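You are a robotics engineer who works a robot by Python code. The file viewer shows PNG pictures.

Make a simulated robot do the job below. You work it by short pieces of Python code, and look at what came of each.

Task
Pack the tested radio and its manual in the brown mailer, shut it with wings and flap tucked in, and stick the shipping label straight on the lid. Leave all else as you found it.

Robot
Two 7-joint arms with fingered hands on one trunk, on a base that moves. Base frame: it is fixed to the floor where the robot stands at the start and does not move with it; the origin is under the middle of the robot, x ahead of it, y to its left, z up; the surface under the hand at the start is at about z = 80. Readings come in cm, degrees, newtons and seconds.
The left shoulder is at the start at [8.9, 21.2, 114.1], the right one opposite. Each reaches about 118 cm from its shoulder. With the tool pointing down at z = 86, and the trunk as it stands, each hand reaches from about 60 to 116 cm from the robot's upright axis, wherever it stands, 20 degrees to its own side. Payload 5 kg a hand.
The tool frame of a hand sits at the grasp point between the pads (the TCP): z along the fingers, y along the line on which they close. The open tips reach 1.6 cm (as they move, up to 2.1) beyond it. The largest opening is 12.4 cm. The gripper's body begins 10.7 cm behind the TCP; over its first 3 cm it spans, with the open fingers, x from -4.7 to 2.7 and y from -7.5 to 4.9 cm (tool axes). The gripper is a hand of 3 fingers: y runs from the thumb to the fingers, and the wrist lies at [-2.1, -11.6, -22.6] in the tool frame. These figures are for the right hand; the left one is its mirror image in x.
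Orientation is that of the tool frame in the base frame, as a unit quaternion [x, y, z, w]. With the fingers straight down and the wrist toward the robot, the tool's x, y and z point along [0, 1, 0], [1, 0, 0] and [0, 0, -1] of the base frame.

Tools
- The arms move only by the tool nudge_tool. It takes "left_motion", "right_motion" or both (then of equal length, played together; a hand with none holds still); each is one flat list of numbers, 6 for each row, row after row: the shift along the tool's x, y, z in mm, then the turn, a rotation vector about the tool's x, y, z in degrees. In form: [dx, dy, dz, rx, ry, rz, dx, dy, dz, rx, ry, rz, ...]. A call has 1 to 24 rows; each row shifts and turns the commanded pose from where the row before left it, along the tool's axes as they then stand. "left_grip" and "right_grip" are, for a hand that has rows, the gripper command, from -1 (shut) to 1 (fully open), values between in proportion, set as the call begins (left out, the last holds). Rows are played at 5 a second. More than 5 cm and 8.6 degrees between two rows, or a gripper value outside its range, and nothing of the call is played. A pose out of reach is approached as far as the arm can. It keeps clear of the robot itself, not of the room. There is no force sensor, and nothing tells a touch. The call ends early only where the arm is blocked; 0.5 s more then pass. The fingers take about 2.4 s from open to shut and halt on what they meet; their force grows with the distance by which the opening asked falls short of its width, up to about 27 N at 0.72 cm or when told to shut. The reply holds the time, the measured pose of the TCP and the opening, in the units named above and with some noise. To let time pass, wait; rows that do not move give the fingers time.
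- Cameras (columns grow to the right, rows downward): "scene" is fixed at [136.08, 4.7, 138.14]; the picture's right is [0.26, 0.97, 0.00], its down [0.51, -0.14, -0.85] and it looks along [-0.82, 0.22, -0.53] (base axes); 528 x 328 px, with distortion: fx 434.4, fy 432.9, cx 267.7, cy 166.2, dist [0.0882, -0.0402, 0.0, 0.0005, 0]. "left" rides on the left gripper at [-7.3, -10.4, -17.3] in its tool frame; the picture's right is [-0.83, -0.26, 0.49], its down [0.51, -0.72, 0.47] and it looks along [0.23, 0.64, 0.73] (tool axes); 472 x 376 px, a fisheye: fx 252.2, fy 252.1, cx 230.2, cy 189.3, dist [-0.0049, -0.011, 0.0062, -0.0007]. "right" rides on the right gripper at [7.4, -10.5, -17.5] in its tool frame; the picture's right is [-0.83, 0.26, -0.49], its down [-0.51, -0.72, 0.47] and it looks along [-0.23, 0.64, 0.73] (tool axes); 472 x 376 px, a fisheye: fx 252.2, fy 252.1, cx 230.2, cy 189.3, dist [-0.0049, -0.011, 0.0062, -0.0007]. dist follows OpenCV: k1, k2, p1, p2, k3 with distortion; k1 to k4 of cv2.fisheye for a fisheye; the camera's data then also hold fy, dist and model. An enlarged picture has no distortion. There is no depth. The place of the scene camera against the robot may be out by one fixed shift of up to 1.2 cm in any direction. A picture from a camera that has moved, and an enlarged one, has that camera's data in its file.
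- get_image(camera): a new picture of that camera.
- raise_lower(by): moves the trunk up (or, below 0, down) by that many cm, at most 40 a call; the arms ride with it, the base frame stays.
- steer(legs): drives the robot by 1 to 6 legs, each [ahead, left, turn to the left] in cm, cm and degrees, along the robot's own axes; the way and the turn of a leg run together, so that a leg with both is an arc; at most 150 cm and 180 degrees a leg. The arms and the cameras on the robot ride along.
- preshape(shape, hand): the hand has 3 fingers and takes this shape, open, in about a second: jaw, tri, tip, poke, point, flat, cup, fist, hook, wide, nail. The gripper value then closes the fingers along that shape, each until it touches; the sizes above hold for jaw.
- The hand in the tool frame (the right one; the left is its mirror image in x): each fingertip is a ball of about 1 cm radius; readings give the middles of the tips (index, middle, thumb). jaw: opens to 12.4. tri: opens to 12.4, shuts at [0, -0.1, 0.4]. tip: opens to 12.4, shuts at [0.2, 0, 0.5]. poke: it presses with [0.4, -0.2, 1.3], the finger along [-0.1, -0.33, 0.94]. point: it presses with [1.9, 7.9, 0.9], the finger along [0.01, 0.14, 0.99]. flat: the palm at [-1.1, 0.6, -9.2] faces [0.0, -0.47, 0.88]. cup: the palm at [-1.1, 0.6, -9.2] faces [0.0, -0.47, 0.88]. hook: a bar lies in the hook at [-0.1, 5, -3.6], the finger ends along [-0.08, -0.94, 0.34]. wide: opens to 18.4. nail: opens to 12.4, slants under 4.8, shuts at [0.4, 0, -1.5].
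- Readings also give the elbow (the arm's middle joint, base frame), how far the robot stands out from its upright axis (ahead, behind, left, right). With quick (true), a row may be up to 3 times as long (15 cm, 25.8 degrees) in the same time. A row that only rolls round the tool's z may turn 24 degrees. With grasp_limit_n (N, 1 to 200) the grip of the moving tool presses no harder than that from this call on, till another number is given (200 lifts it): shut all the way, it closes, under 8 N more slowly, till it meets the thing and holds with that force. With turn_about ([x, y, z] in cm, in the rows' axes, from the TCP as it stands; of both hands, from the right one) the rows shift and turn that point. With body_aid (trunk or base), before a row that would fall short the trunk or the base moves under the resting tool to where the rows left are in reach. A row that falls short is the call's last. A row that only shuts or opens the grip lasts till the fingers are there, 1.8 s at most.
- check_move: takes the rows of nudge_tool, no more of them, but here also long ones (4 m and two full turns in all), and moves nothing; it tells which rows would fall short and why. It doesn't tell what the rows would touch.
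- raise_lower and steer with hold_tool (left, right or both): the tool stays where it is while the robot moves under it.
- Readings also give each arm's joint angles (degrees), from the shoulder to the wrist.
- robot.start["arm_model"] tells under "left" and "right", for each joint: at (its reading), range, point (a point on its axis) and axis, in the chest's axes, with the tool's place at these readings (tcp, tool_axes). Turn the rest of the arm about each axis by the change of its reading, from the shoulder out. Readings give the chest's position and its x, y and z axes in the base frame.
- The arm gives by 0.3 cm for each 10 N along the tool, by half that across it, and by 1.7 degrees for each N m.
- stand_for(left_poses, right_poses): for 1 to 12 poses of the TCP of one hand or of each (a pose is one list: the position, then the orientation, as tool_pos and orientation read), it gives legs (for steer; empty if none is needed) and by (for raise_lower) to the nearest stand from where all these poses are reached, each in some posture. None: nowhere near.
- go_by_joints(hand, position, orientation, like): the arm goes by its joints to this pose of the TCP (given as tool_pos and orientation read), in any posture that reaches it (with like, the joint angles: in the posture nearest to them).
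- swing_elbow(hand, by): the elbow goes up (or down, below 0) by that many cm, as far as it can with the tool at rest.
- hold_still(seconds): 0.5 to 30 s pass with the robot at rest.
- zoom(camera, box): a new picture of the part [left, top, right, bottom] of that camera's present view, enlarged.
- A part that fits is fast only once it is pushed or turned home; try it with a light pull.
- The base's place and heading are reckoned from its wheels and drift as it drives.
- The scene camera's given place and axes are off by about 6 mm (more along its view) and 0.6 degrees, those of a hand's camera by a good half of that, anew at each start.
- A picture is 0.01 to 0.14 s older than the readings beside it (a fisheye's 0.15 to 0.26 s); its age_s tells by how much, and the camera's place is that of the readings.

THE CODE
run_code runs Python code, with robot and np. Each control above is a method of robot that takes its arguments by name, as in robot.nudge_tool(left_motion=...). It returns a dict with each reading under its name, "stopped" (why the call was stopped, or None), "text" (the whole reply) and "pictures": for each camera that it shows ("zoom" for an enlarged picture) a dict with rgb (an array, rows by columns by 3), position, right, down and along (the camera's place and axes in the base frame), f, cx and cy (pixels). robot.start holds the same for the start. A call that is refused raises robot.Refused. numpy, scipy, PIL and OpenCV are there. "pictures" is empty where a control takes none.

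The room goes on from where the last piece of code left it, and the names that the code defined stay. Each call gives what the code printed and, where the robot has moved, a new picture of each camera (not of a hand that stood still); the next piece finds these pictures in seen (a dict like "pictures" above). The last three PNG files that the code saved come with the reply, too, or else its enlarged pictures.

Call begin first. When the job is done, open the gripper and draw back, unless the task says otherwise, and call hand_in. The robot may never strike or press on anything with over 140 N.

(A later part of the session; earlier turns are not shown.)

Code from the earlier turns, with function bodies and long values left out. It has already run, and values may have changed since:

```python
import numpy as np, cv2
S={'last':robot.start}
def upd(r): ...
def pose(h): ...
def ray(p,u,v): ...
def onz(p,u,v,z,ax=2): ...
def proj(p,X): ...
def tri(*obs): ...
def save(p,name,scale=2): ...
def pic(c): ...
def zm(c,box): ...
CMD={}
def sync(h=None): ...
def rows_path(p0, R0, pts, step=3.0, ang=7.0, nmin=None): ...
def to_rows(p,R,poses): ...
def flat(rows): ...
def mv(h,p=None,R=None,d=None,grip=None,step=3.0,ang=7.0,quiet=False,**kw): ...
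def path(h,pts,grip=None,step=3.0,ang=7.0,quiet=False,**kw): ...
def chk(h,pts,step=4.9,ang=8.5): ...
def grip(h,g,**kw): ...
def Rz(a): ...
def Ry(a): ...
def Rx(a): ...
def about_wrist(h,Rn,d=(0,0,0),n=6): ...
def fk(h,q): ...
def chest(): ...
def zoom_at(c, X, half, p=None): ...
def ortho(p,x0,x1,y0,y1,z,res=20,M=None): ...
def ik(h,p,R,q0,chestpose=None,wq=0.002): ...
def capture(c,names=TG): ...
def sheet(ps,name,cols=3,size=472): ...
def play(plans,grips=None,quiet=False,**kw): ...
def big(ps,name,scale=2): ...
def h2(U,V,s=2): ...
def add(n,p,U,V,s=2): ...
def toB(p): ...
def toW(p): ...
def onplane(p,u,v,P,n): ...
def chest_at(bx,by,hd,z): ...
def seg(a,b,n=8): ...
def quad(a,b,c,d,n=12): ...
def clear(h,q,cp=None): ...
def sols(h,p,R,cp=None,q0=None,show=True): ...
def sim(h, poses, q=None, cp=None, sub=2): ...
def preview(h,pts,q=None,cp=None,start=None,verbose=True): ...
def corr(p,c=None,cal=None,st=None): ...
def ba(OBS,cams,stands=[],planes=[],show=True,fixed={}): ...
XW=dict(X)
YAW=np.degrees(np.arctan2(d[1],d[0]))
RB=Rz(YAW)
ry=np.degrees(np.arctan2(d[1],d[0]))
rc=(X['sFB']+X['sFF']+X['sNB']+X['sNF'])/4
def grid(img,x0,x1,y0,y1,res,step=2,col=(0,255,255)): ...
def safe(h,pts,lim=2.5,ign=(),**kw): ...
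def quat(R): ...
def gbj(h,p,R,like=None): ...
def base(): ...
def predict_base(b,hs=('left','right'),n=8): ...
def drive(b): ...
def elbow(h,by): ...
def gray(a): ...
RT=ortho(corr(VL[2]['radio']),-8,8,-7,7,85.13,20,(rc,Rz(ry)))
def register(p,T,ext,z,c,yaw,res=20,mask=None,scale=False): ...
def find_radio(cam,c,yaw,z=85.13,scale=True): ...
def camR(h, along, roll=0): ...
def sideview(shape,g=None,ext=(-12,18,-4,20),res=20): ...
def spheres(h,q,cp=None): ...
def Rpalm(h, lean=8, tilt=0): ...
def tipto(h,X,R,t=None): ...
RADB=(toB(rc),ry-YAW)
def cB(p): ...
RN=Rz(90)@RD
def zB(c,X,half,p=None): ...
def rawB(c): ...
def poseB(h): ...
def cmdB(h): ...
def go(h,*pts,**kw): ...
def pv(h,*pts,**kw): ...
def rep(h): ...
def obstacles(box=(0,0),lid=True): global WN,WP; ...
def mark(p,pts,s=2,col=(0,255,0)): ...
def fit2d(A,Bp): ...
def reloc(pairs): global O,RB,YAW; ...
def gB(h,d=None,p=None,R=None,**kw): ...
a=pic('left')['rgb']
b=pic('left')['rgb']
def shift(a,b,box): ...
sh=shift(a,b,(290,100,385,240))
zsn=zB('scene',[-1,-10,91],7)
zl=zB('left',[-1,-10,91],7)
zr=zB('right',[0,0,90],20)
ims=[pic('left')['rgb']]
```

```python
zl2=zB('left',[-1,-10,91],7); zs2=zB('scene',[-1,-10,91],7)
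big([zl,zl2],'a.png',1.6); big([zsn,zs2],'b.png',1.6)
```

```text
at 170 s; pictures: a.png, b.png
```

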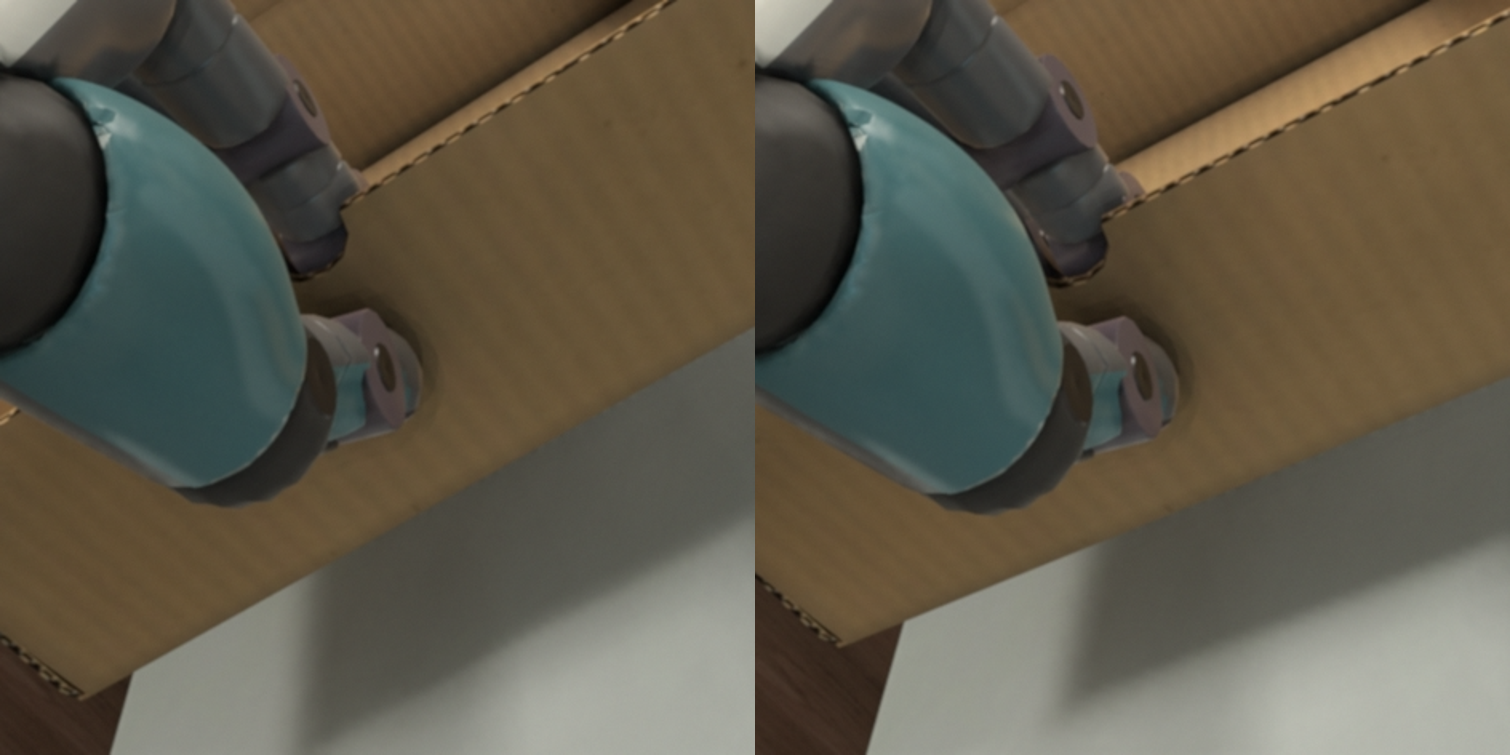

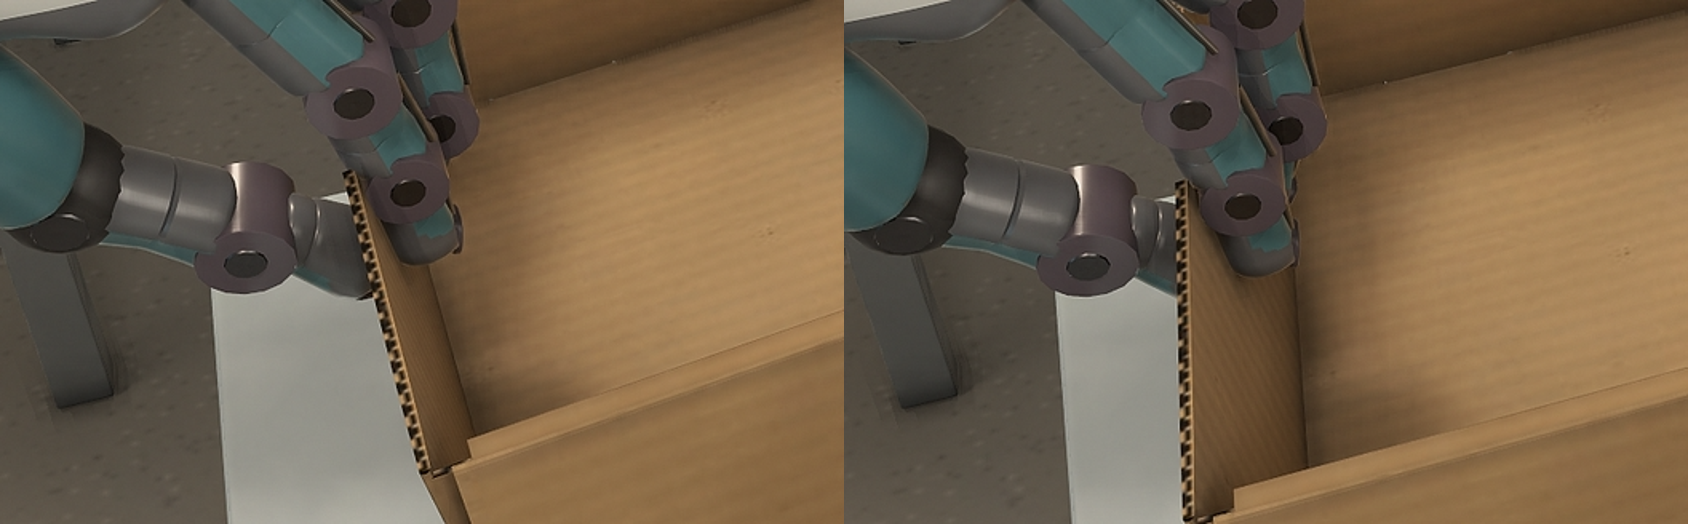

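```python
OB=obstacles(lid=False)
print(toB([*base()[:2],0]),base()[2]-YAW)
HK=np.array([-0.15,4.4,-1.6])
def cpshift(d): c,C=chest(); return (c+RB@np.array(d,float),C)
for dy in (8,14):
  for pit in (10,20):
    R=Rx(pit)@RN; T=lambda X:(toW(np.array(X)-R@HK),RB@R)
    st=(CMD['right'][0]+RB@[0,dy,0],CMD['right'][1]); print(dy,pit)
    q=None
    for X_ in ([0,10,108],[-7,42,95],[-7,42,83.2],[-6,20,83.2],[-6,1,83.2],[-6,3,100]):
        q,w=preview('right',[T(X_)],q=q,cp=cpshift([0,dy,0]),start=st,verbose=False); st=T(X_)
        e=sim('right',[st],q,cpshift([0,dy,0]))[0][1]
        print('  ',X_,q.round(0),round(e,2),w['sign'],w['table'])
```

```text
[ -7.38 -74.42   0.  ] 89.59863362423425
8 10
   [0, 10, 108] [ 81.  37. -61. 119.  29. -91.  64.] 0.01 (15.8, 'hand') (22.9, 'elb')
   [-7, 42, 95] [ 89.   7. -65.  46.  29. -53.  44.] 0.0 (3.9, 'fore') (19.8, 'hand')
   [-7, 42, 83.2] [ 85.   1. -66.  31.  26. -40.  44.] 0.03 (5.6, 'fore') (8.0, 'hand')
   [-6, 20, 83.2] [ 70.  25. -69.  89.  12. -67.  65.] 0.0 (3.5, 'fore') (8.0, 'hand')
   [-6, 1, 83.2] [ 60.  33. -72. 116.   3. -82.  74.] 0.01 (7.4, 'fore') (8.0, 'hand')
   [-6, 3, 100] [ 71.  32. -64. 124.  17. -95.  68.] 0.01 (16.1, 'fore') (10.5, 'elb')
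8 20
   [0, 10, 108] [ 77.  39. -62. 122.  17. -86.  66.] 0.01 (15.5, 'hand') (20.7, 'elb')
   [-7, 42, 95] [ 85.  10. -66.  53.  15. -48.  55.] 0.0 (2.7, 'fore') (18.8, 'hand')
   [-7, 42, 83.2] [ 81.   4. -67.  39.   9. -36.  60.] 0.02 (4.1, 'fore') (7.0, 'hand')
   [-6, 20, 83.2] [ 66.  25. -68.  91.  -2. -63.  71.] 0.0 (4.1, 'fore') (7.0, 'hand')
   [-6, 1, 83.2] [ 55.  33. -72. 116. -12. -78.  76.] 0.01 (8.5, 'fore') (7.0, 'hand')
   [-6, 3, 100] [ 65.  32. -64. 126.   2. -91.  68.] 0.01 (17.4, 'fore') (8.0, 'elb')
14 10
   [0, 10, 108] [ 79.  40. -61. 127.  29. -95.  68.] 0.01 (15.1, 'fore') (22.5, 'elb')
   [-7, 42, 95] [ 85.  14. -66.  64.  25. -61.  51.] 0.02 (1.7, 'fore') (19.8, 'hand')
   [-7, 42, 83.2] [ 80.  11. -68.  55.  21. -51.  54.] 0.01 (0.9, 'fore') (8.0, 'hand')
   [-6, 20, 83.2] [ 67.  28. -70.  99.  10. -72.  69.] 0.0 (1.0, 'fore') (8.0, 'hand')
   [-6, 1, 83.2] [ 57.  35. -74. 123.  -1. -87.  77.] 0.01 (5.4, 'fore') (8.0, 'hand')
   [-6, 3, 100] [  68.   33.  -65.  132.   14. -101.   71.] 0.01 (14.3, 'fore') (9.7, 'elb')
14 20
   [0, 10, 108] [ 75.  41. -63. 131.  15. -92.  69.] 0.02 (15.2, 'hand') (20.3, 'elb')
   [-7, 42, 95] [ 82.  16. -67.  69.  13. -56.  60.] 0.02 (0.3, 'fore') (18.8, 'hand')
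   [-7, 42, 83.2] [ 77.  12. -69.  58.   5. -46.  65.] 0.01 (0.7, 'fore') (7.0, 'hand')
   [-6, 20, 83.2] [ 63.  29. -70. 100.  -5. -68.  74.] 0.0 (1.5, 'fore') (7.0, 'hand')
   [-6, 1, 83.2] [ 52.  35. -75. 123. -16. -83.  79.] 0.01 (6.5, 'fore') (6.7, 'elb')
   [-6, 3, 100] [ 63.  33. -66. 133.  -1. -97.  70.] 0.01 (15.5, 'fore') (7.4, 'elb')
at 170 s; pictures: none, as the robot has not moved
```

```python
go('left',([-30,-19,91.5],Rx(32)@RN),step=2)
def driveB(X,Y,hd=90):
    w=toW([X,Y,0]); return drive([w[0],w[1],YAW+hd])
driveB(-18,-64.5)
rep('left');rep('right')
R=Rx(10)@RN; T=lambda X:(toW(np.array(X)-R@HK),RB@R)
st=CMD['right'];q=None
for X_ in ([-4,10,108],[-7,42,95],[-7,42,83.2],[-6,20,83.2],[-6,1,83.2],[-6,3,100]):
    q,w=preview('right',[T(X_)],q=q,start=st,verbose=False); st=T(X_)
    print('  ',X_,q.round(0),round(sim('right',[st],q)[0][1],2),w['sign'],w['table'])
```

```text
end q [ 59.  71. -80. 140. -23. -70.  95.] elb [ 11. -63. 116.] maxerr 0.01 {'sign': (26.3, 'hand'), 'handle': (66.0, 'hand'), 'wall': (64.1, 'hand'), 'table': (11.6, 'elb')}
left t 173.9 B [-30.32 -19.08  91.37] err [-0.32 -0.08 -0.13] aerr [-0.02 -0.34 -0.15] w 0.01 J [57, 71, -79, 140, -23, -69, 95] elbB [-73. -56. 116.]
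{'sign': (53.1, 'hand'), 'handle': (67.2, 'hand'), 'wall': (72.0, 'hand'), 'table': (16.7, 'hand')}
base [ 65.92 -63.35  97.9 ] [69.7, 26.0, 73.1, 73.9]
left t 176.1 B [-41.51  -8.89  91.55] err [0. 0. 0.] aerr [0. 0. 0.] w 0.07 J [58, 71, -79, 140, -23, -70, 95] elbB [-83. -46. 116.]
right t 176.1 B [ 12.58  -3.61 119.96] err [0. 0. 0.] aerr [0. 0. 0.] w 12.42 J [84, 68, -41, 129, 67, -92, 50] elbB [ 46. -39. 124.]
   [-4, 10, 108] [ 77.  47. -57. 124.  32. -88.  62.] 0.01 (18.2, 'fore') (23.5, 'elb')
   [-7, 42, 95] [ 85.  20. -62.  60.  31. -55.  42.] 0.03 (4.9, 'fore') (19.8, 'hand')
   [-7, 42, 83.2] [ 80.  16. -63.  49.  27. -44.  43.] 0.01 (5.4, 'fore') (8.0, 'hand')
   [-6, 20, 83.2] [ 65.  36. -63.  97.  15. -64.  61.] 0.0 (4.4, 'fore') (8.0, 'hand')
   [-6, 1, 83.2] [ 53.  46. -65. 123.   4. -75.  72.] 0.01 (9.2, 'fore') (8.0, 'hand')
   [-6, 3, 100] [ 65.  46. -57. 131.  21. -89.  66.] 0.01 (18.7, 'fore') (10.8, 'hand')
at 176 s; pictures: scene, right, left
```

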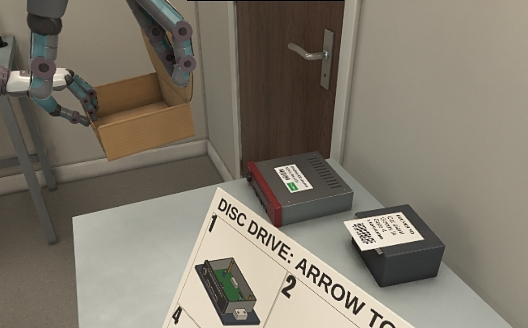

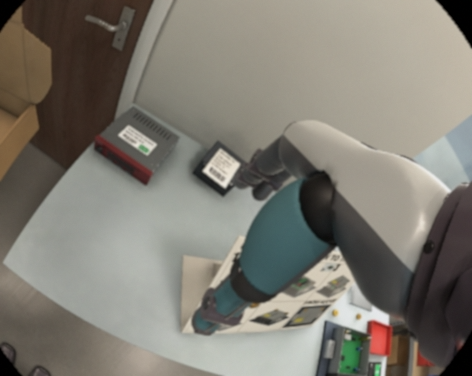

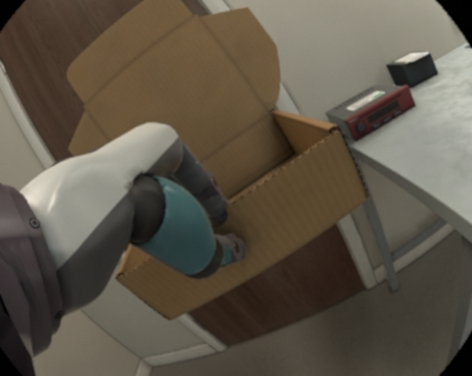

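```python
r=upd(robot.preshape(shape='hook',hand='right')); print(r['right_fingertips'])
RH=Rx(10)@RN
go('right',(np.array([-4,10,108])-RH@HK,RH))
elbow('right',-9)
def find_radioB(cam,c,yaw,z=85.13,scale=True):
    zz=zB(cam,np.array([c[0],c[1],z]),11); out=register(zz,RT[100:,40:-40],(-6,6,-7,2),z,[c[0],c[1],0],yaw,scale=scale); print('radio',cam,out[0],round(out[1],2),round(out[2],3),np.round(out[3],3).tolist()); return out[0],out[1],zz
c1,y1,zz=find_radioB('right',*RADB)
c2,y2,zz2=find_radioB('scene',*RADB)
pv('right',(np.array([-7,42,95])-RH@HK,RH),(np.array([-7,42,83.2])-RH@HK,RH),(np.array([-6,1,83.2])-RH@HK,RH))
```

```text
[[1.19, 4.28, -1.9], [-1.4, 4.79, -1.1], [6.22, 6.04, -5.22]]
end q [ 77.  47. -57. 124.  32. -88.  62.] elb [114. -20. 113.] maxerr 0.02 {'sign': (18.2, 'fore'), 'handle': (52.0, 'hand'), 'wall': (43.2, 'hand'), 'table': (23.5, 'elb')}
right t 179.8 B [ -4.25   6.18 105.75] err [-0.1   0.23  0.09] aerr [-0.23 -0.03 -0.  ] w 4.0 J [77, 46, -56, 124, 33, -88, 62] elbB [ 36. -28. 113.]
{'sign': (18.1, 'fore'), 'handle': (51.9, 'hand'), 'wall': (43.1, 'hand'), 'table': (23.7, 'elb')}
right t 180.9 B [ -4.26   6.15 105.67] err [0. 0. 0.] aerr [0. 0. 0.] w 4.0 J [65, 39, -41, 124, 27, -94, 51] elbB [ 31. -30. 105.]
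radio right [-7.94 31.76  0.  ] -3.2 0.986 [0.996999979019165, 0.9959999918937683]
radio scene [-7.57 31.49  0.  ] -3.07 0.978 [0.9980000257492065, 0.996999979019165]
end q [ 40.  40. -49. 123.   2. -76.  59.] elb [112. -36.  95.] maxerr 0.03 {'sign': (5.4, 'fore'), 'handle': (28.8, 'hand'), 'wall': (11.2, 'hand'), 'table': (6.0, 'elb')}
at 181 s; pictures: scene, right, 268_zoom.png, 270_zoom.png
```

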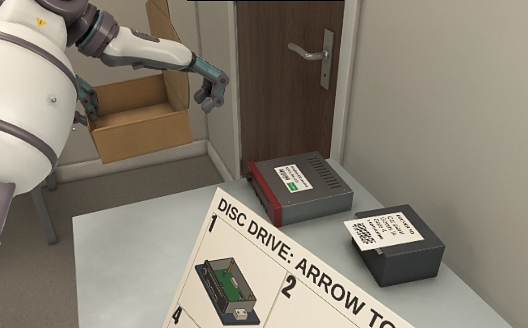

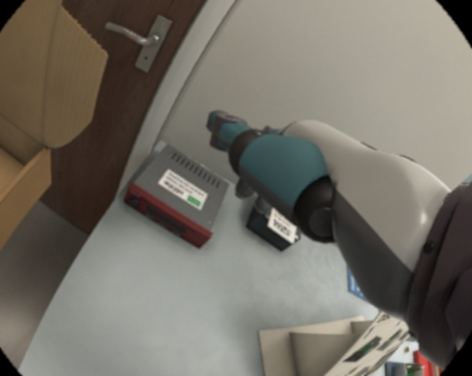

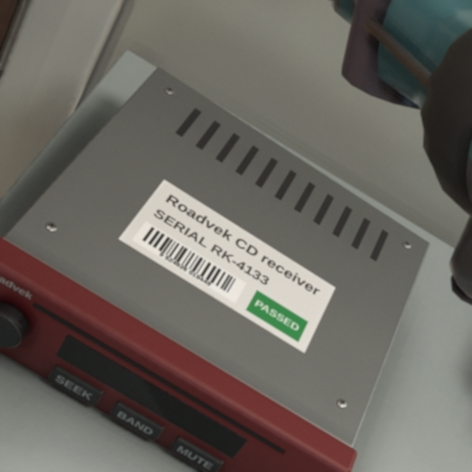

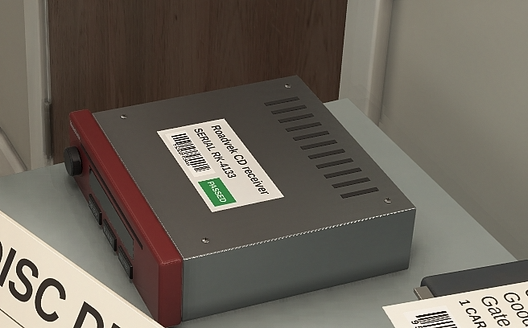

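```python
O=toW([-0.4,0.27,0]); OB=obstacles(lid=False)
RH=Rz(-14)@Rx(10)@RN; HK=np.array([-0.1,4.53,-1.5])
th=lambda X:(np.array(X,float)-RH@HK,RH)
go('right',th([-7,25,98]),th([-7,42.3,92]))
go('right',th([-7,42.3,83.2]),step=1.5,ign=('table',))
go('right',th([-7,40,83.2]),th([-6.8,28,83.2]),step=1.2,ign=('table',))
print(S['last']['right_fingertips'],S['last']['left_fingertips'])
c2,y2,zz2=find_radioB('scene',[-7.3,19.5],-3)
```

```text
end q [ 80.  11. -49.  54.  11. -63.  51.] elb [ 86. -13. 108.] maxerr 0.02 {'sign': (8.8, 'fore'), 'handle': (24.8, 'cam'), 'wall': (10.9, 'hand'), 'table': (13.3, 'elb')}
right t 184.8 B [-8.   38.42 89.64] err [ 0.11  0.18 -0.1 ] aerr [ 0.05 -0.32 -0.18] w 4.0 J [80, 10, -49, 54, 10, -63, 50] elbB [ 10. -17. 108.]
{'sign': (10.1, 'fore'), 'handle': (24.7, 'cam'), 'wall': (10.7, 'hand'), 'table': (16.9, 'hand')}
end q [ 77.   8. -50.  45.   8. -54.  53.] elb [ 84. -14. 106.] maxerr 0.01 {'sign': (10.3, 'fore'), 'handle': (24.6, 'cam'), 'wall': (10.9, 'hand'), 'table': (8.0, 'hand')}
right t 187.1 B [-7.72 38.31 81.21] err [0.39 0.06 0.27] aerr [ 0.05 -0.32 -0.18] w 4.0 J [77, 8, -50, 45, 7, -54, 53] elbB [  8. -17. 106.]
{'sign': (11.2, 'fore'), 'handle': (25.1, 'cam'), 'wall': (10.8, 'hand'), 'table': (8.3, 'hand')}
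end q [ 63.  21. -51.  81.   4. -71.  60.] elb [ 95. -21.  98.] maxerr 0.0 {'sign': (9.9, 'fore'), 'handle': (26.7, 'cam'), 'wall': (13.2, 'hand'), 'table': (8.1, 'hand')}
right t 190.2 B [-7.77 24.13 80.81] err [ 0.15  0.18 -0.13] aerr [ 0.25 -0.48 -0.08] w 4.0 J [63, 21, -51, 81, 4, -71, 60] elbB [ 18. -26.  98.]
{'sign': (10.2, 'fore'), 'handle': (35.6, 'hand'), 'wall': (25.1, 'hand'), 'table': (8.0, 'hand')}
[[1.15, 4.15, -2.04], [-1.44, 4.61, -1.16], [6.19, 5.89, -5.15]] [[-0.68, 0.81, 0.48], [1.64, 0.88, 0.36], [0.17, -1.02, 0.34]]
radio scene [-8.09 19.17  0.  ] -6.08 0.525 [1.003000020980835, 0.9610000252723694]
at 190 s; pictures: scene, right, 276_zoom.png
```

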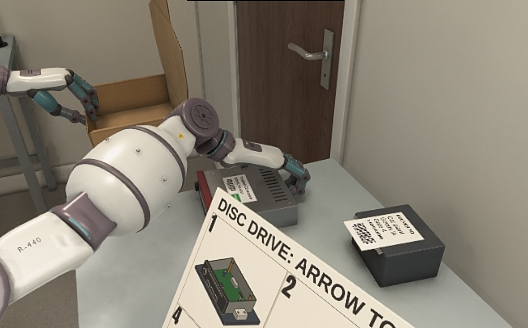

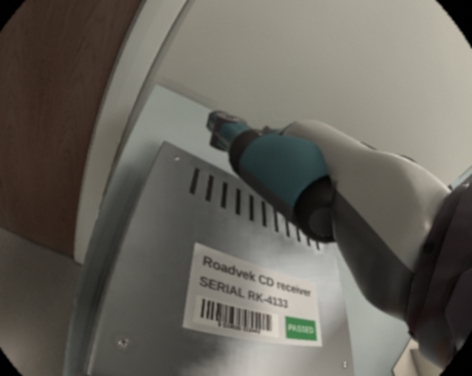

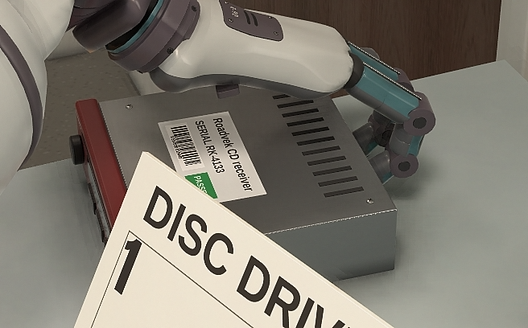

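```python
def find_radio_raw(cam,c,yaw,z=85.13):
    zz=rawB(cam); out=register(zz,cv2.GaussianBlur(RT[100:,40:-40],(0,0),2),(-6,6,-7,2),z,[c[0],c[1],0],yaw,scale=False); print('radio',cam,out[0],round(out[1],2),round(out[2],3)); return out[0],out[1],zz
c2,y2,_=find_radio_raw('right',[-8,19.3],-5)
RH=Rz(-8)@Rx(10)@RN
go('right',th([-6.3,26,83.2]),th([-5.0,14,83.2]),step=1.2,ign=('table',))
c2,y2,_=find_radio_raw('right',[-6.5,5.3],-3)
```

```text
radio right [-4.23 21.37  0.  ] 5.45 0.508
end q [ 52.  33. -51. 106.   4. -76.  61.] elb [106. -28.  96.] maxerr 0.0 {'sign': (8.8, 'fore'), 'handle': (37.6, 'hand'), 'wall': (27.3, 'hand'), 'table': (6.8, 'elb')}
right t 193.2 B [-5.42  9.99 80.78] err [ 0.27  0.14 -0.16] aerr [ 0.13 -0.59 -0.57] w 4.0 J [52, 33, -51, 106, 4, -76, 62] elbB [ 27. -35.  96.]
{'sign': (12.7, 'fore'), 'handle': (46.7, 'hand'), 'wall': (39.3, 'hand'), 'table': (6.9, 'elb')}
radio right [-3.46  7.07  0.  ] 3.78 0.46
at 193 s; pictures: scene, right
```

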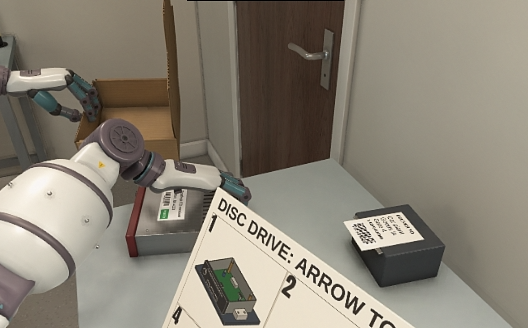

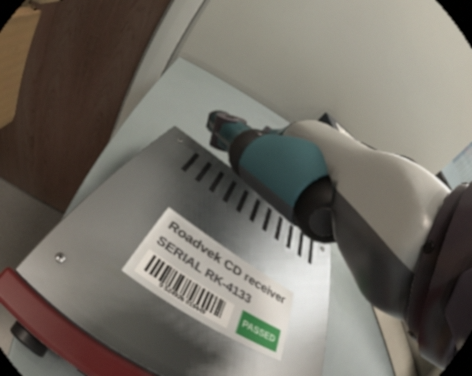

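```python
RL={k:(XW[k]-rc)@Rz(ry) for k in ('kNB','kFB','kFF','kNF','sNF','sNB','sFB','sFF')}
p=rawB('right')
d=dict(kNB=(167,208),kFB=(293,286),kFF=(279,357),kNF=(121,270),sNF=(60,258),sNB=(179,141))
print(fit2d([RL[k] for k in d],[onz(p,*d[k],85.13) for k in d]))
def gray(a):
    g=np.log(cv2.cvtColor(np.array(a,np.uint8),cv2.COLOR_RGB2GRAY).astype(np.float32)+10); return cv2.GaussianBlur(g,(0,0),1.5)-cv2.GaussianBlur(g,(0,0),12)
zsn=zB('scene',[-6,5,85],14)
big([grid(ortho(p,-20,10,-12,18,85.13,25),-20,10,-12,18,25),grid(ortho(zsn,-20,10,-12,18,85.13,25),-20,10,-12,18,25)],'a.png',1)
```

```text
(array([-7.95,  5.63,  0.  ]), np.float64(-16.04587744819099), array([[-0.02,  0.1 ],
       [ 0.03, -0.24],
       [ 0.21, -0.02],
       [-0.01,  0.02],
       [-0.03, -0.02],
       [-0.17,  0.16]]))
at 193 s; pictures: a.png
```

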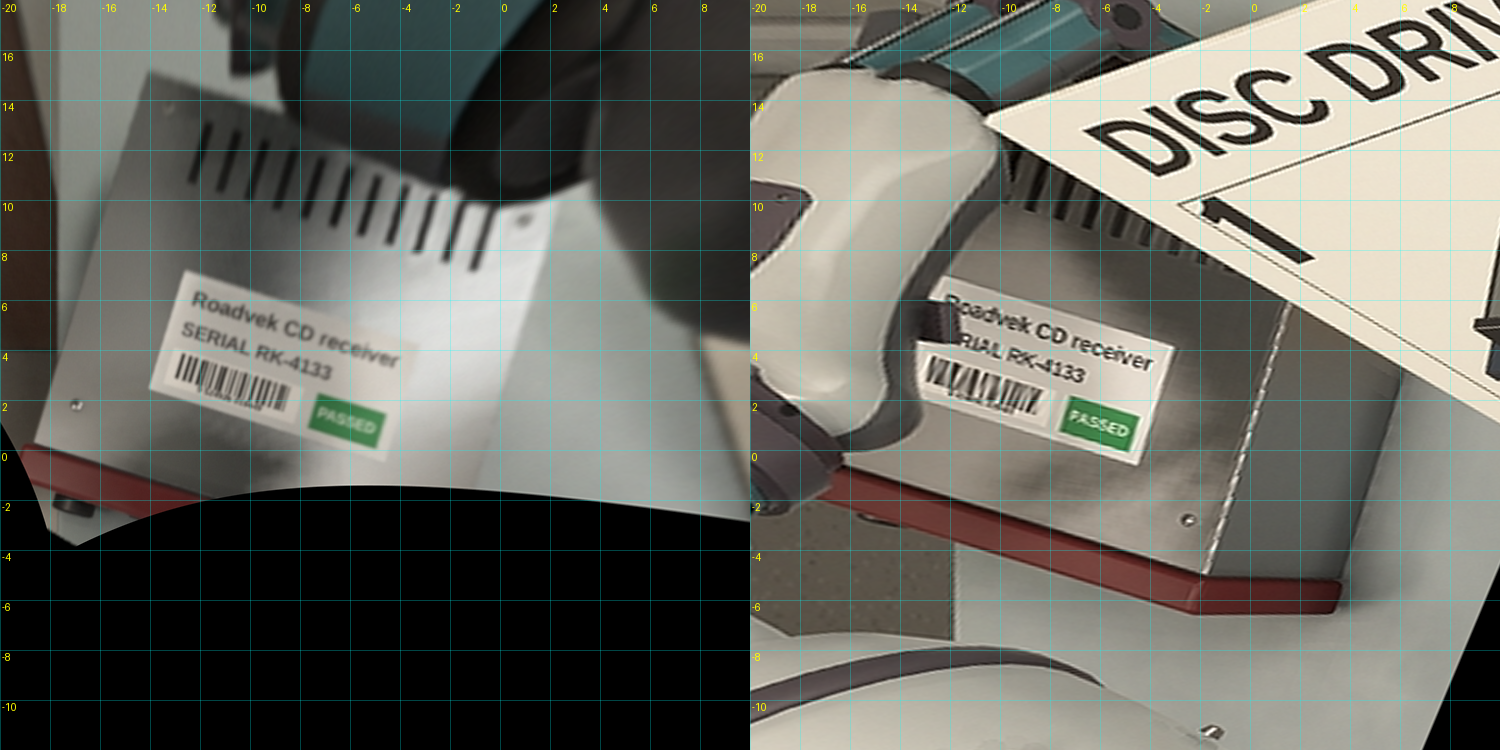

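```python
RH=Rz(-18)@Rx(10)@RN
go('right',th([-5,16,83.2]),th([-11,17,83.2]),step=2,ign=('table',))
go('right',th([-10.6,8.5,83.2]),step=1.0,ign=('table',))
try: c2,y2,_=find_radio_raw('right',[-7,-1],-7)
except Exception as e: print(e)
p=rawB('right');zsn=zB('scene',[-6,0,85],14)
big([grid(ortho(p,-20,10,-17,13,85.13,25),-20,10,-17,13,25),grid(ortho(zsn,-20,10,-17,13,85.13,25),-20,10,-17,13,25)],'a.png',1)
```

```text
end q [ 56.  21. -53.  97.  -3. -85.  68.] elb [ 97. -25.  94.] maxerr 0.01 {'sign': (12.9, 'fore'), 'handle': (40.1, 'hand'), 'wall': (36.0, 'hand'), 'table': (5.3, 'elb')}
right t 194.9 B [-12.3   13.27  80.93] err [ 0.09  0.24 -0.01] aerr [ 0.6  -0.56 -0.23] w 3.99 J [56, 21, -53, 97, -4, -85, 68] elbB [ 18. -31.  95.]
{'sign': (16.6, 'fore'), 'handle': (40.1, 'hand'), 'wall': (36.0, 'hand'), 'table': (5.3, 'elb')}
end q [ 50.  25. -54. 109.  -6. -91.  71.] elb [100. -29.  93.] maxerr 0.01 {'sign': (17.4, 'fore'), 'handle': (42.4, 'hand'), 'wall': (38.9, 'hand'), 'table': (3.5, 'elb')}
right t 197.0 B [-11.83   4.73  80.82] err [ 0.16  0.2  -0.12] aerr [ 0.4  -0.39 -0.22] w 3.94 J [50, 25, -54, 109, -7, -91, 71] elbB [ 21. -35.  93.]
{'sign': (19.4, 'fore'), 'handle': (47.2, 'hand'), 'wall': (44.5, 'hand'), 'table': (3.4, 'elb')}
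OpenCV(4.12.0) /io/opencv/modules/video/src/ecc.cpp:589: error: (-7:Iterations do not converge) The algorithm stopped before its convergence. The correlation is going to be minimized. Images may be uncorrelated or non-overlapped in function 'findTransformECC'
at 197 s; pictures: scene, right, a.png
```

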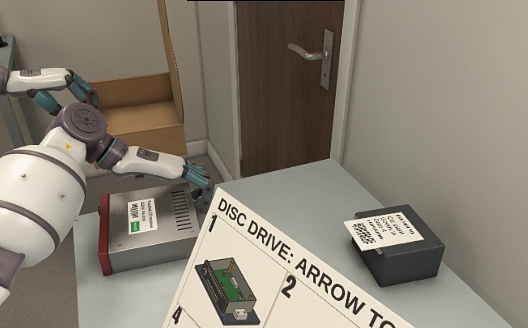

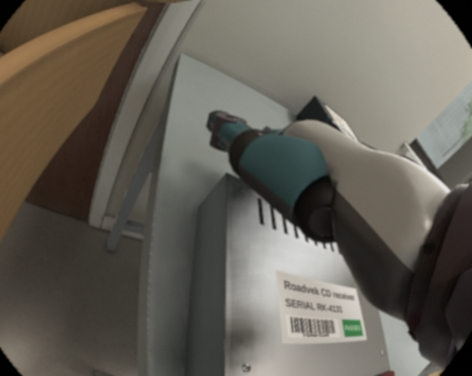

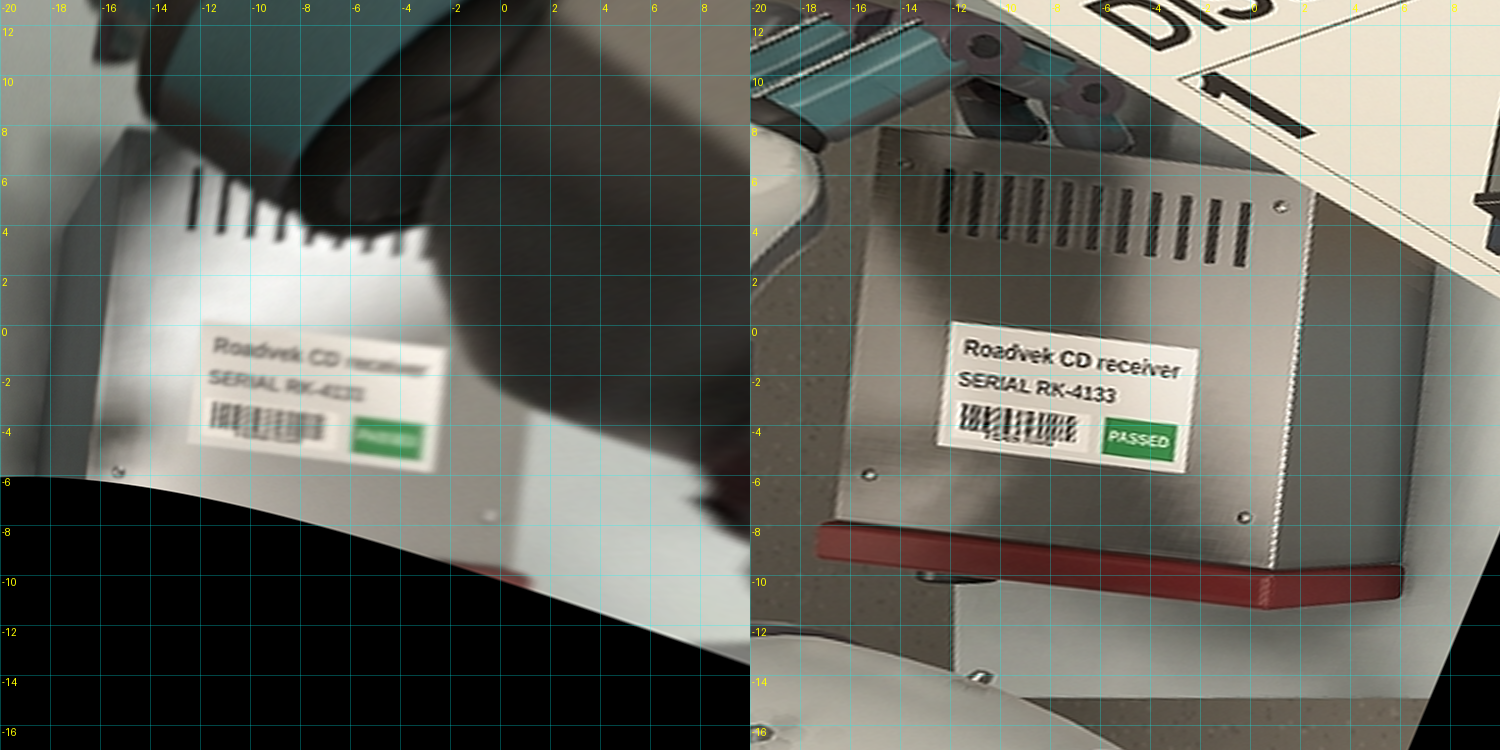

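```python
RH=Rz(-15)@Rx(10)@RN
go('right',th([-10.6,9.3,83.2]),th([-9.3,9.2,83.2]),step=2,ign=('table',))
go('right',th([-8.6,2.0,83.2]),step=1.0,ign=('table',))
go('right',th([-8.5,4.0,83.3]),th([-8,4,92]),th([0,0,104]),step=2.5,ign=('table',))
c2,y2,_=find_radioB('scene',[-6,-6.8],0)
c1,y1,_=find_radioB('right',[-6,-6.8],0)
```

```text
end q [ 50.  28. -54. 110.  -3. -87.  69.] elb [102. -29.  93.] maxerr 0.02 {'sign': (17.8, 'fore'), 'handle': (46.7, 'hand'), 'wall': (43.8, 'hand'), 'table': (4.0, 'elb')}
right t 197.9 B [-10.31   5.33  80.79] err [ 0.17  0.16 -0.15] aerr [ 0.36 -0.51 -0.34] w 4.0 J [50, 27, -54, 110, -4, -87, 69] elbB [ 23. -35.  93.]
{'sign': (17.9, 'fore'), 'handle': (47.5, 'hand'), 'wall': (43.9, 'hand'), 'table': (4.1, 'elb')}
end q [ 45.  31. -55. 119.  -6. -91.  71.] elb [105. -33.  93.] maxerr 0.0 {'sign': (18.8, 'fore'), 'handle': (49.6, 'hand'), 'wall': (46.3, 'hand'), 'table': (3.3, 'elb')}
right t 200.0 B [-9.76 -1.82 80.78] err [ 0.02  0.21 -0.16] aerr [ 0.32 -0.75 -0.25] w 3.99 J [46, 31, -55, 119, -7, -92, 71] elbB [ 26. -39.  93.]
{'sign': (20.9, 'fore'), 'handle': (53.8, 'hand'), 'wall': (50.9, 'hand'), 'table': (3.4, 'elb')}
end q [  54.   39.  -40.  137.   13. -109.   63.] elb [111. -27. 100.] maxerr 0.01 {'sign': (19.9, 'fore'), 'handle': (51.7, 'hand'), 'wall': (49.1, 'hand'), 'table': (3.8, 'elb')}
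right t 202.7 B [ -1.32  -4.   101.66] err [-0.13  0.03 -0.08] aerr [ 0.48 -0.54 -0.34] w 3.99 J [54, 38, -40, 137, 12, -109, 62] elbB [ 31. -35.  99.]
{'sign': (20.2, 'hand'), 'handle': (60.4, 'hand'), 'wall': (53.3, 'hand'), 'table': (10.3, 'elb')}
radio scene [-6.09 -6.58  0.  ] -2.37 0.893 [1.0, 1.003000020980835]
radio right [-6.02 -6.71  0.  ] -2.22 0.948 [0.9990000128746033, 1.003000020980835]
at 203 s; pictures: scene, right, 296_zoom.png, 298_zoom.png
```

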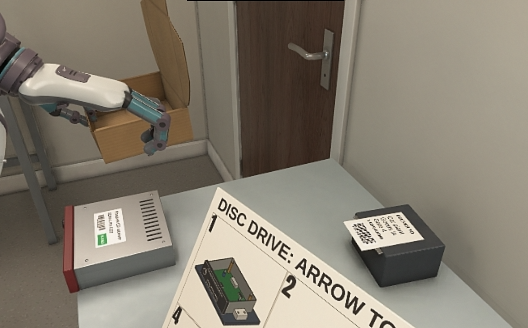

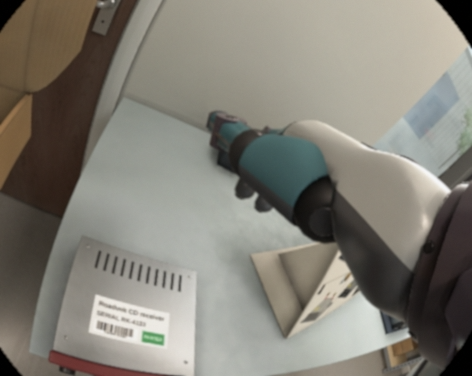

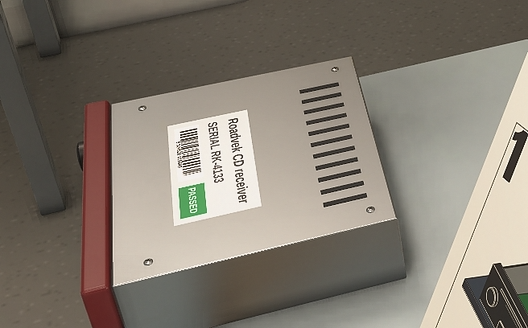

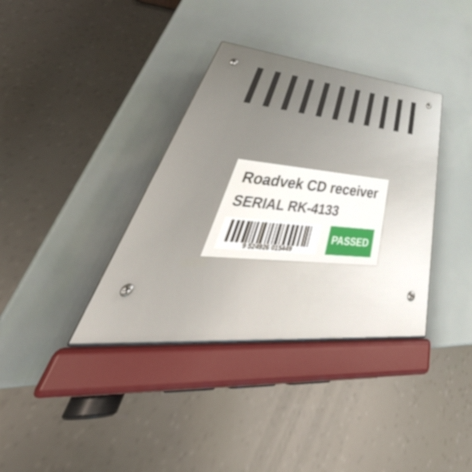

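```python
go('right',([8,-8,108],Rx(10)@RN),([18,-10,116],Rx(10)@RN))
go('left',([-41,6,93],Rx(32)@RN),([-5.5,6,93],Rx(32)@RN),step=2)
zsn=zB('scene',[-5,12,90],24); zr=zB('right',[-5,14,92],22)
big([zsn,zr],'a.png',1.5)
```

```text
end q [ 31.  73.   7. 141.  58. -82.  46.] elb [131. -43. 118.] maxerr 0.02 {'sign': (18.3, 'hand'), 'handle': (62.9, 'hand'), 'wall': (54.2, 'hand'), 'table': (12.0, 'elb')}
right t 204.9 B [ 17.69 -10.27 116.03] err [-0.31 -0.27  0.03] aerr [ 0.2  -0.5  -0.27] w 3.99 J [31, 74, 6, 142, 57, -82, 48] elbB [ 49. -53. 118.]
{'sign': (23.5, 'hand'), 'handle': (80.6, 'hand'), 'wall': (59.7, 'hand'), 'table': (29.4, 'elb')}
end q [ 71.  20. -80. 111. -15. -89.  81.] elb [ 27. -27. 102.] maxerr 0.01 {'sign': (20.4, 'cam'), 'handle': (41.9, 'hand'), 'wall': (47.0, 'hand'), 'table': (12.7, 'elb')}
left t 211.4 B [-5.58  5.99 92.81] err [-0.08 -0.01 -0.19] aerr [-0.   -0.04  0.06] w 0.02 J [71, 19, -80, 111, -15, -88, 80] elbB [-51. -23. 101.]
{'sign': (20.3, 'cam'), 'handle': (52.2, 'hand'), 'wall': (47.1, 'hand'), 'table': (12.2, 'elb')}
at 211 s; pictures: scene, right, left, a.png
```

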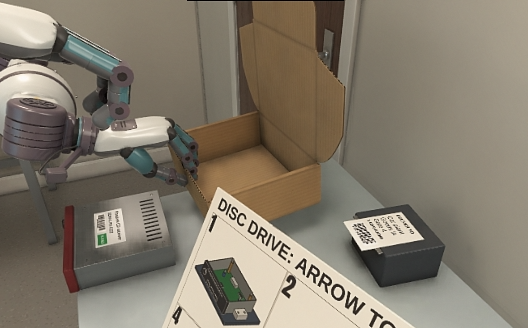

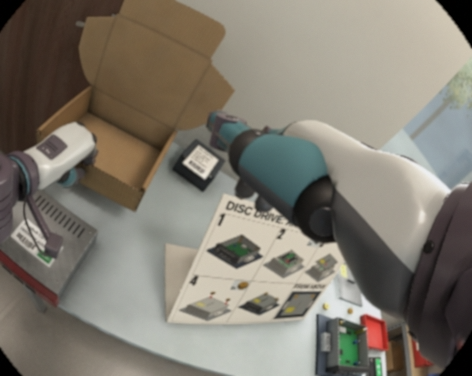

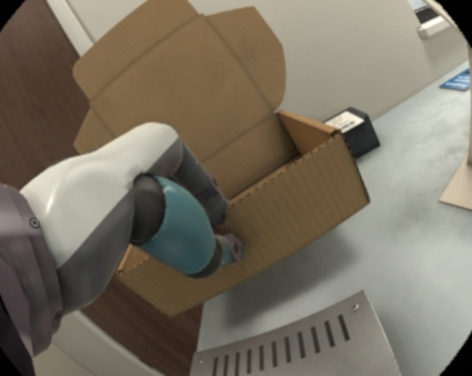

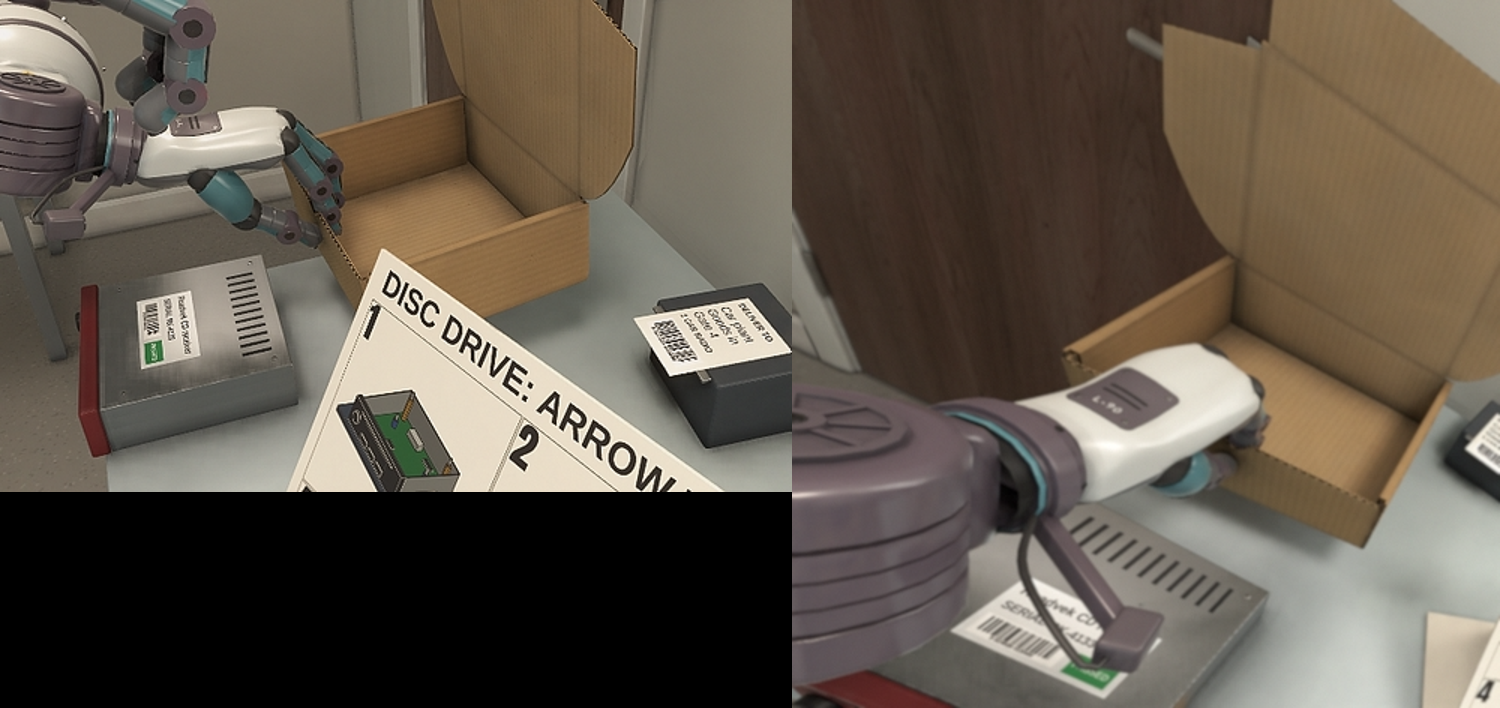

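```python
gB('left',p=[-5,6,88.5],R=Rz(-3)@Rx(20)@RN,step=0.8,ang=2.5)
gB('left',p=[-5,6,85.9],R=Rz(-3)@Rx(15)@RN,step=0.5,ang=2.5)
zsn=zB('scene',[-5,16,88],20); zr=zB('right',[-5,16,88],20)
big([grid(ortho(z,-22,12,0,32,88.7,24),-22,12,0,32,24) for z in (zsn,zr)],'a.png',1)
```

```text
left t 213.1 B [-5.07  6.08 88.29] err [-0.07  0.08 -0.21] aerr [ 0.03 -0.24 -0.09] w 0.02 J [71, 19, -78, 107, -2, -84, 77] elbB [-51. -22. 102.]
left t 215.0 B [-5.01  6.09 85.86] err [-0.01  0.09 -0.04] aerr [ 0.43  0.08 -0.18] w 0.02 J [70, 19, -76, 104, 2, -83, 75] elbB [-51. -23. 101.]
at 215 s; pictures: scene, left, a.png
```

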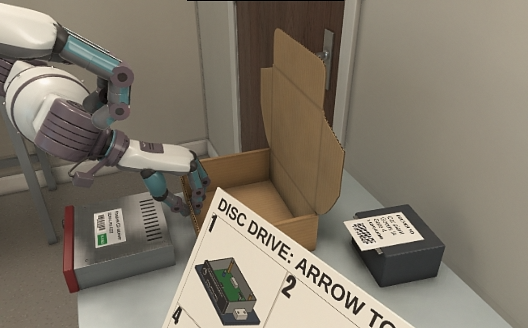

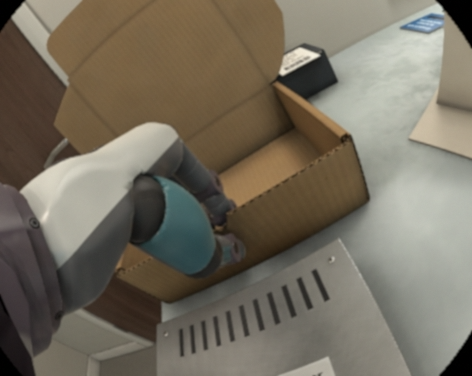

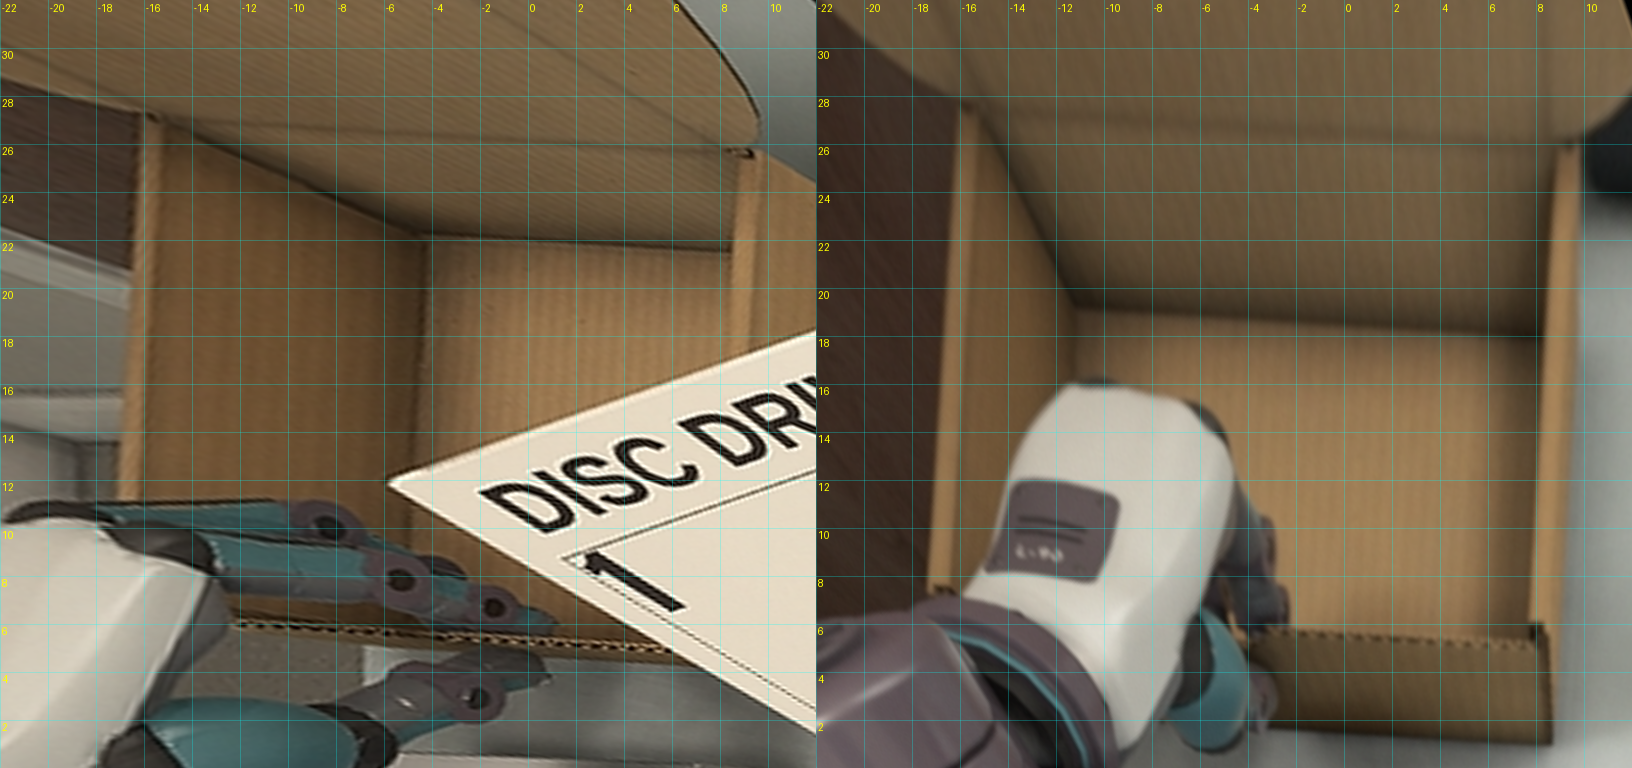

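```python
grip('left',-0.55)
OB=obstacles((-3.8,16.3))
gB('left',d=[0,-0.5,8],step=1.5)
go('left',([-20,-4,110],Rx(15)@RN))
zl=zB('left',[-4,16,88],17); zr=zB('right',[-4,16,88],17)
big([zl,zr],'a.png',2)
```

```text
left width 2.76 [[-0.88, 2.25, 0.53], [1.54, 2.29, 0.53], [-0.05, -2.48, 0.27]]
left t 218.3 B [-5.05  5.51 93.75] err [-0.05  0.01 -0.15] aerr [-0.05 -0.12 -0.1 ] w 2.77 J [75, 19, -74, 109, 8, -90, 73] elbB [-51. -20. 104.]
end q [  79.   33.  -60.  136.   23. -108.   71.] elb [ 15. -28. 110.] maxerr 0.01 {'lid': (20.7, 'hand'), 'sign': (22.1, 'cam'), 'handle': (50.5, 'hand'), 'wall': (45.8, 'hand'), 'table': (15.5, 'elb')}
left t 220.9 B [-20.23  -3.9  109.89] err [-0.23  0.1  -0.11] aerr [ 0.34  0.03 -0.06] w 2.77 J [79, 34, -60, 136, 22, -108, 71] elbB [-63. -22. 110.]
{'lid': (29.7, 'hand'), 'sign': (39.5, 'hand'), 'handle': (54.9, 'hand'), 'wall': (54.1, 'hand'), 'table': (20.8, 'elb')}
at 221 s; pictures: scene, left, a.png
```

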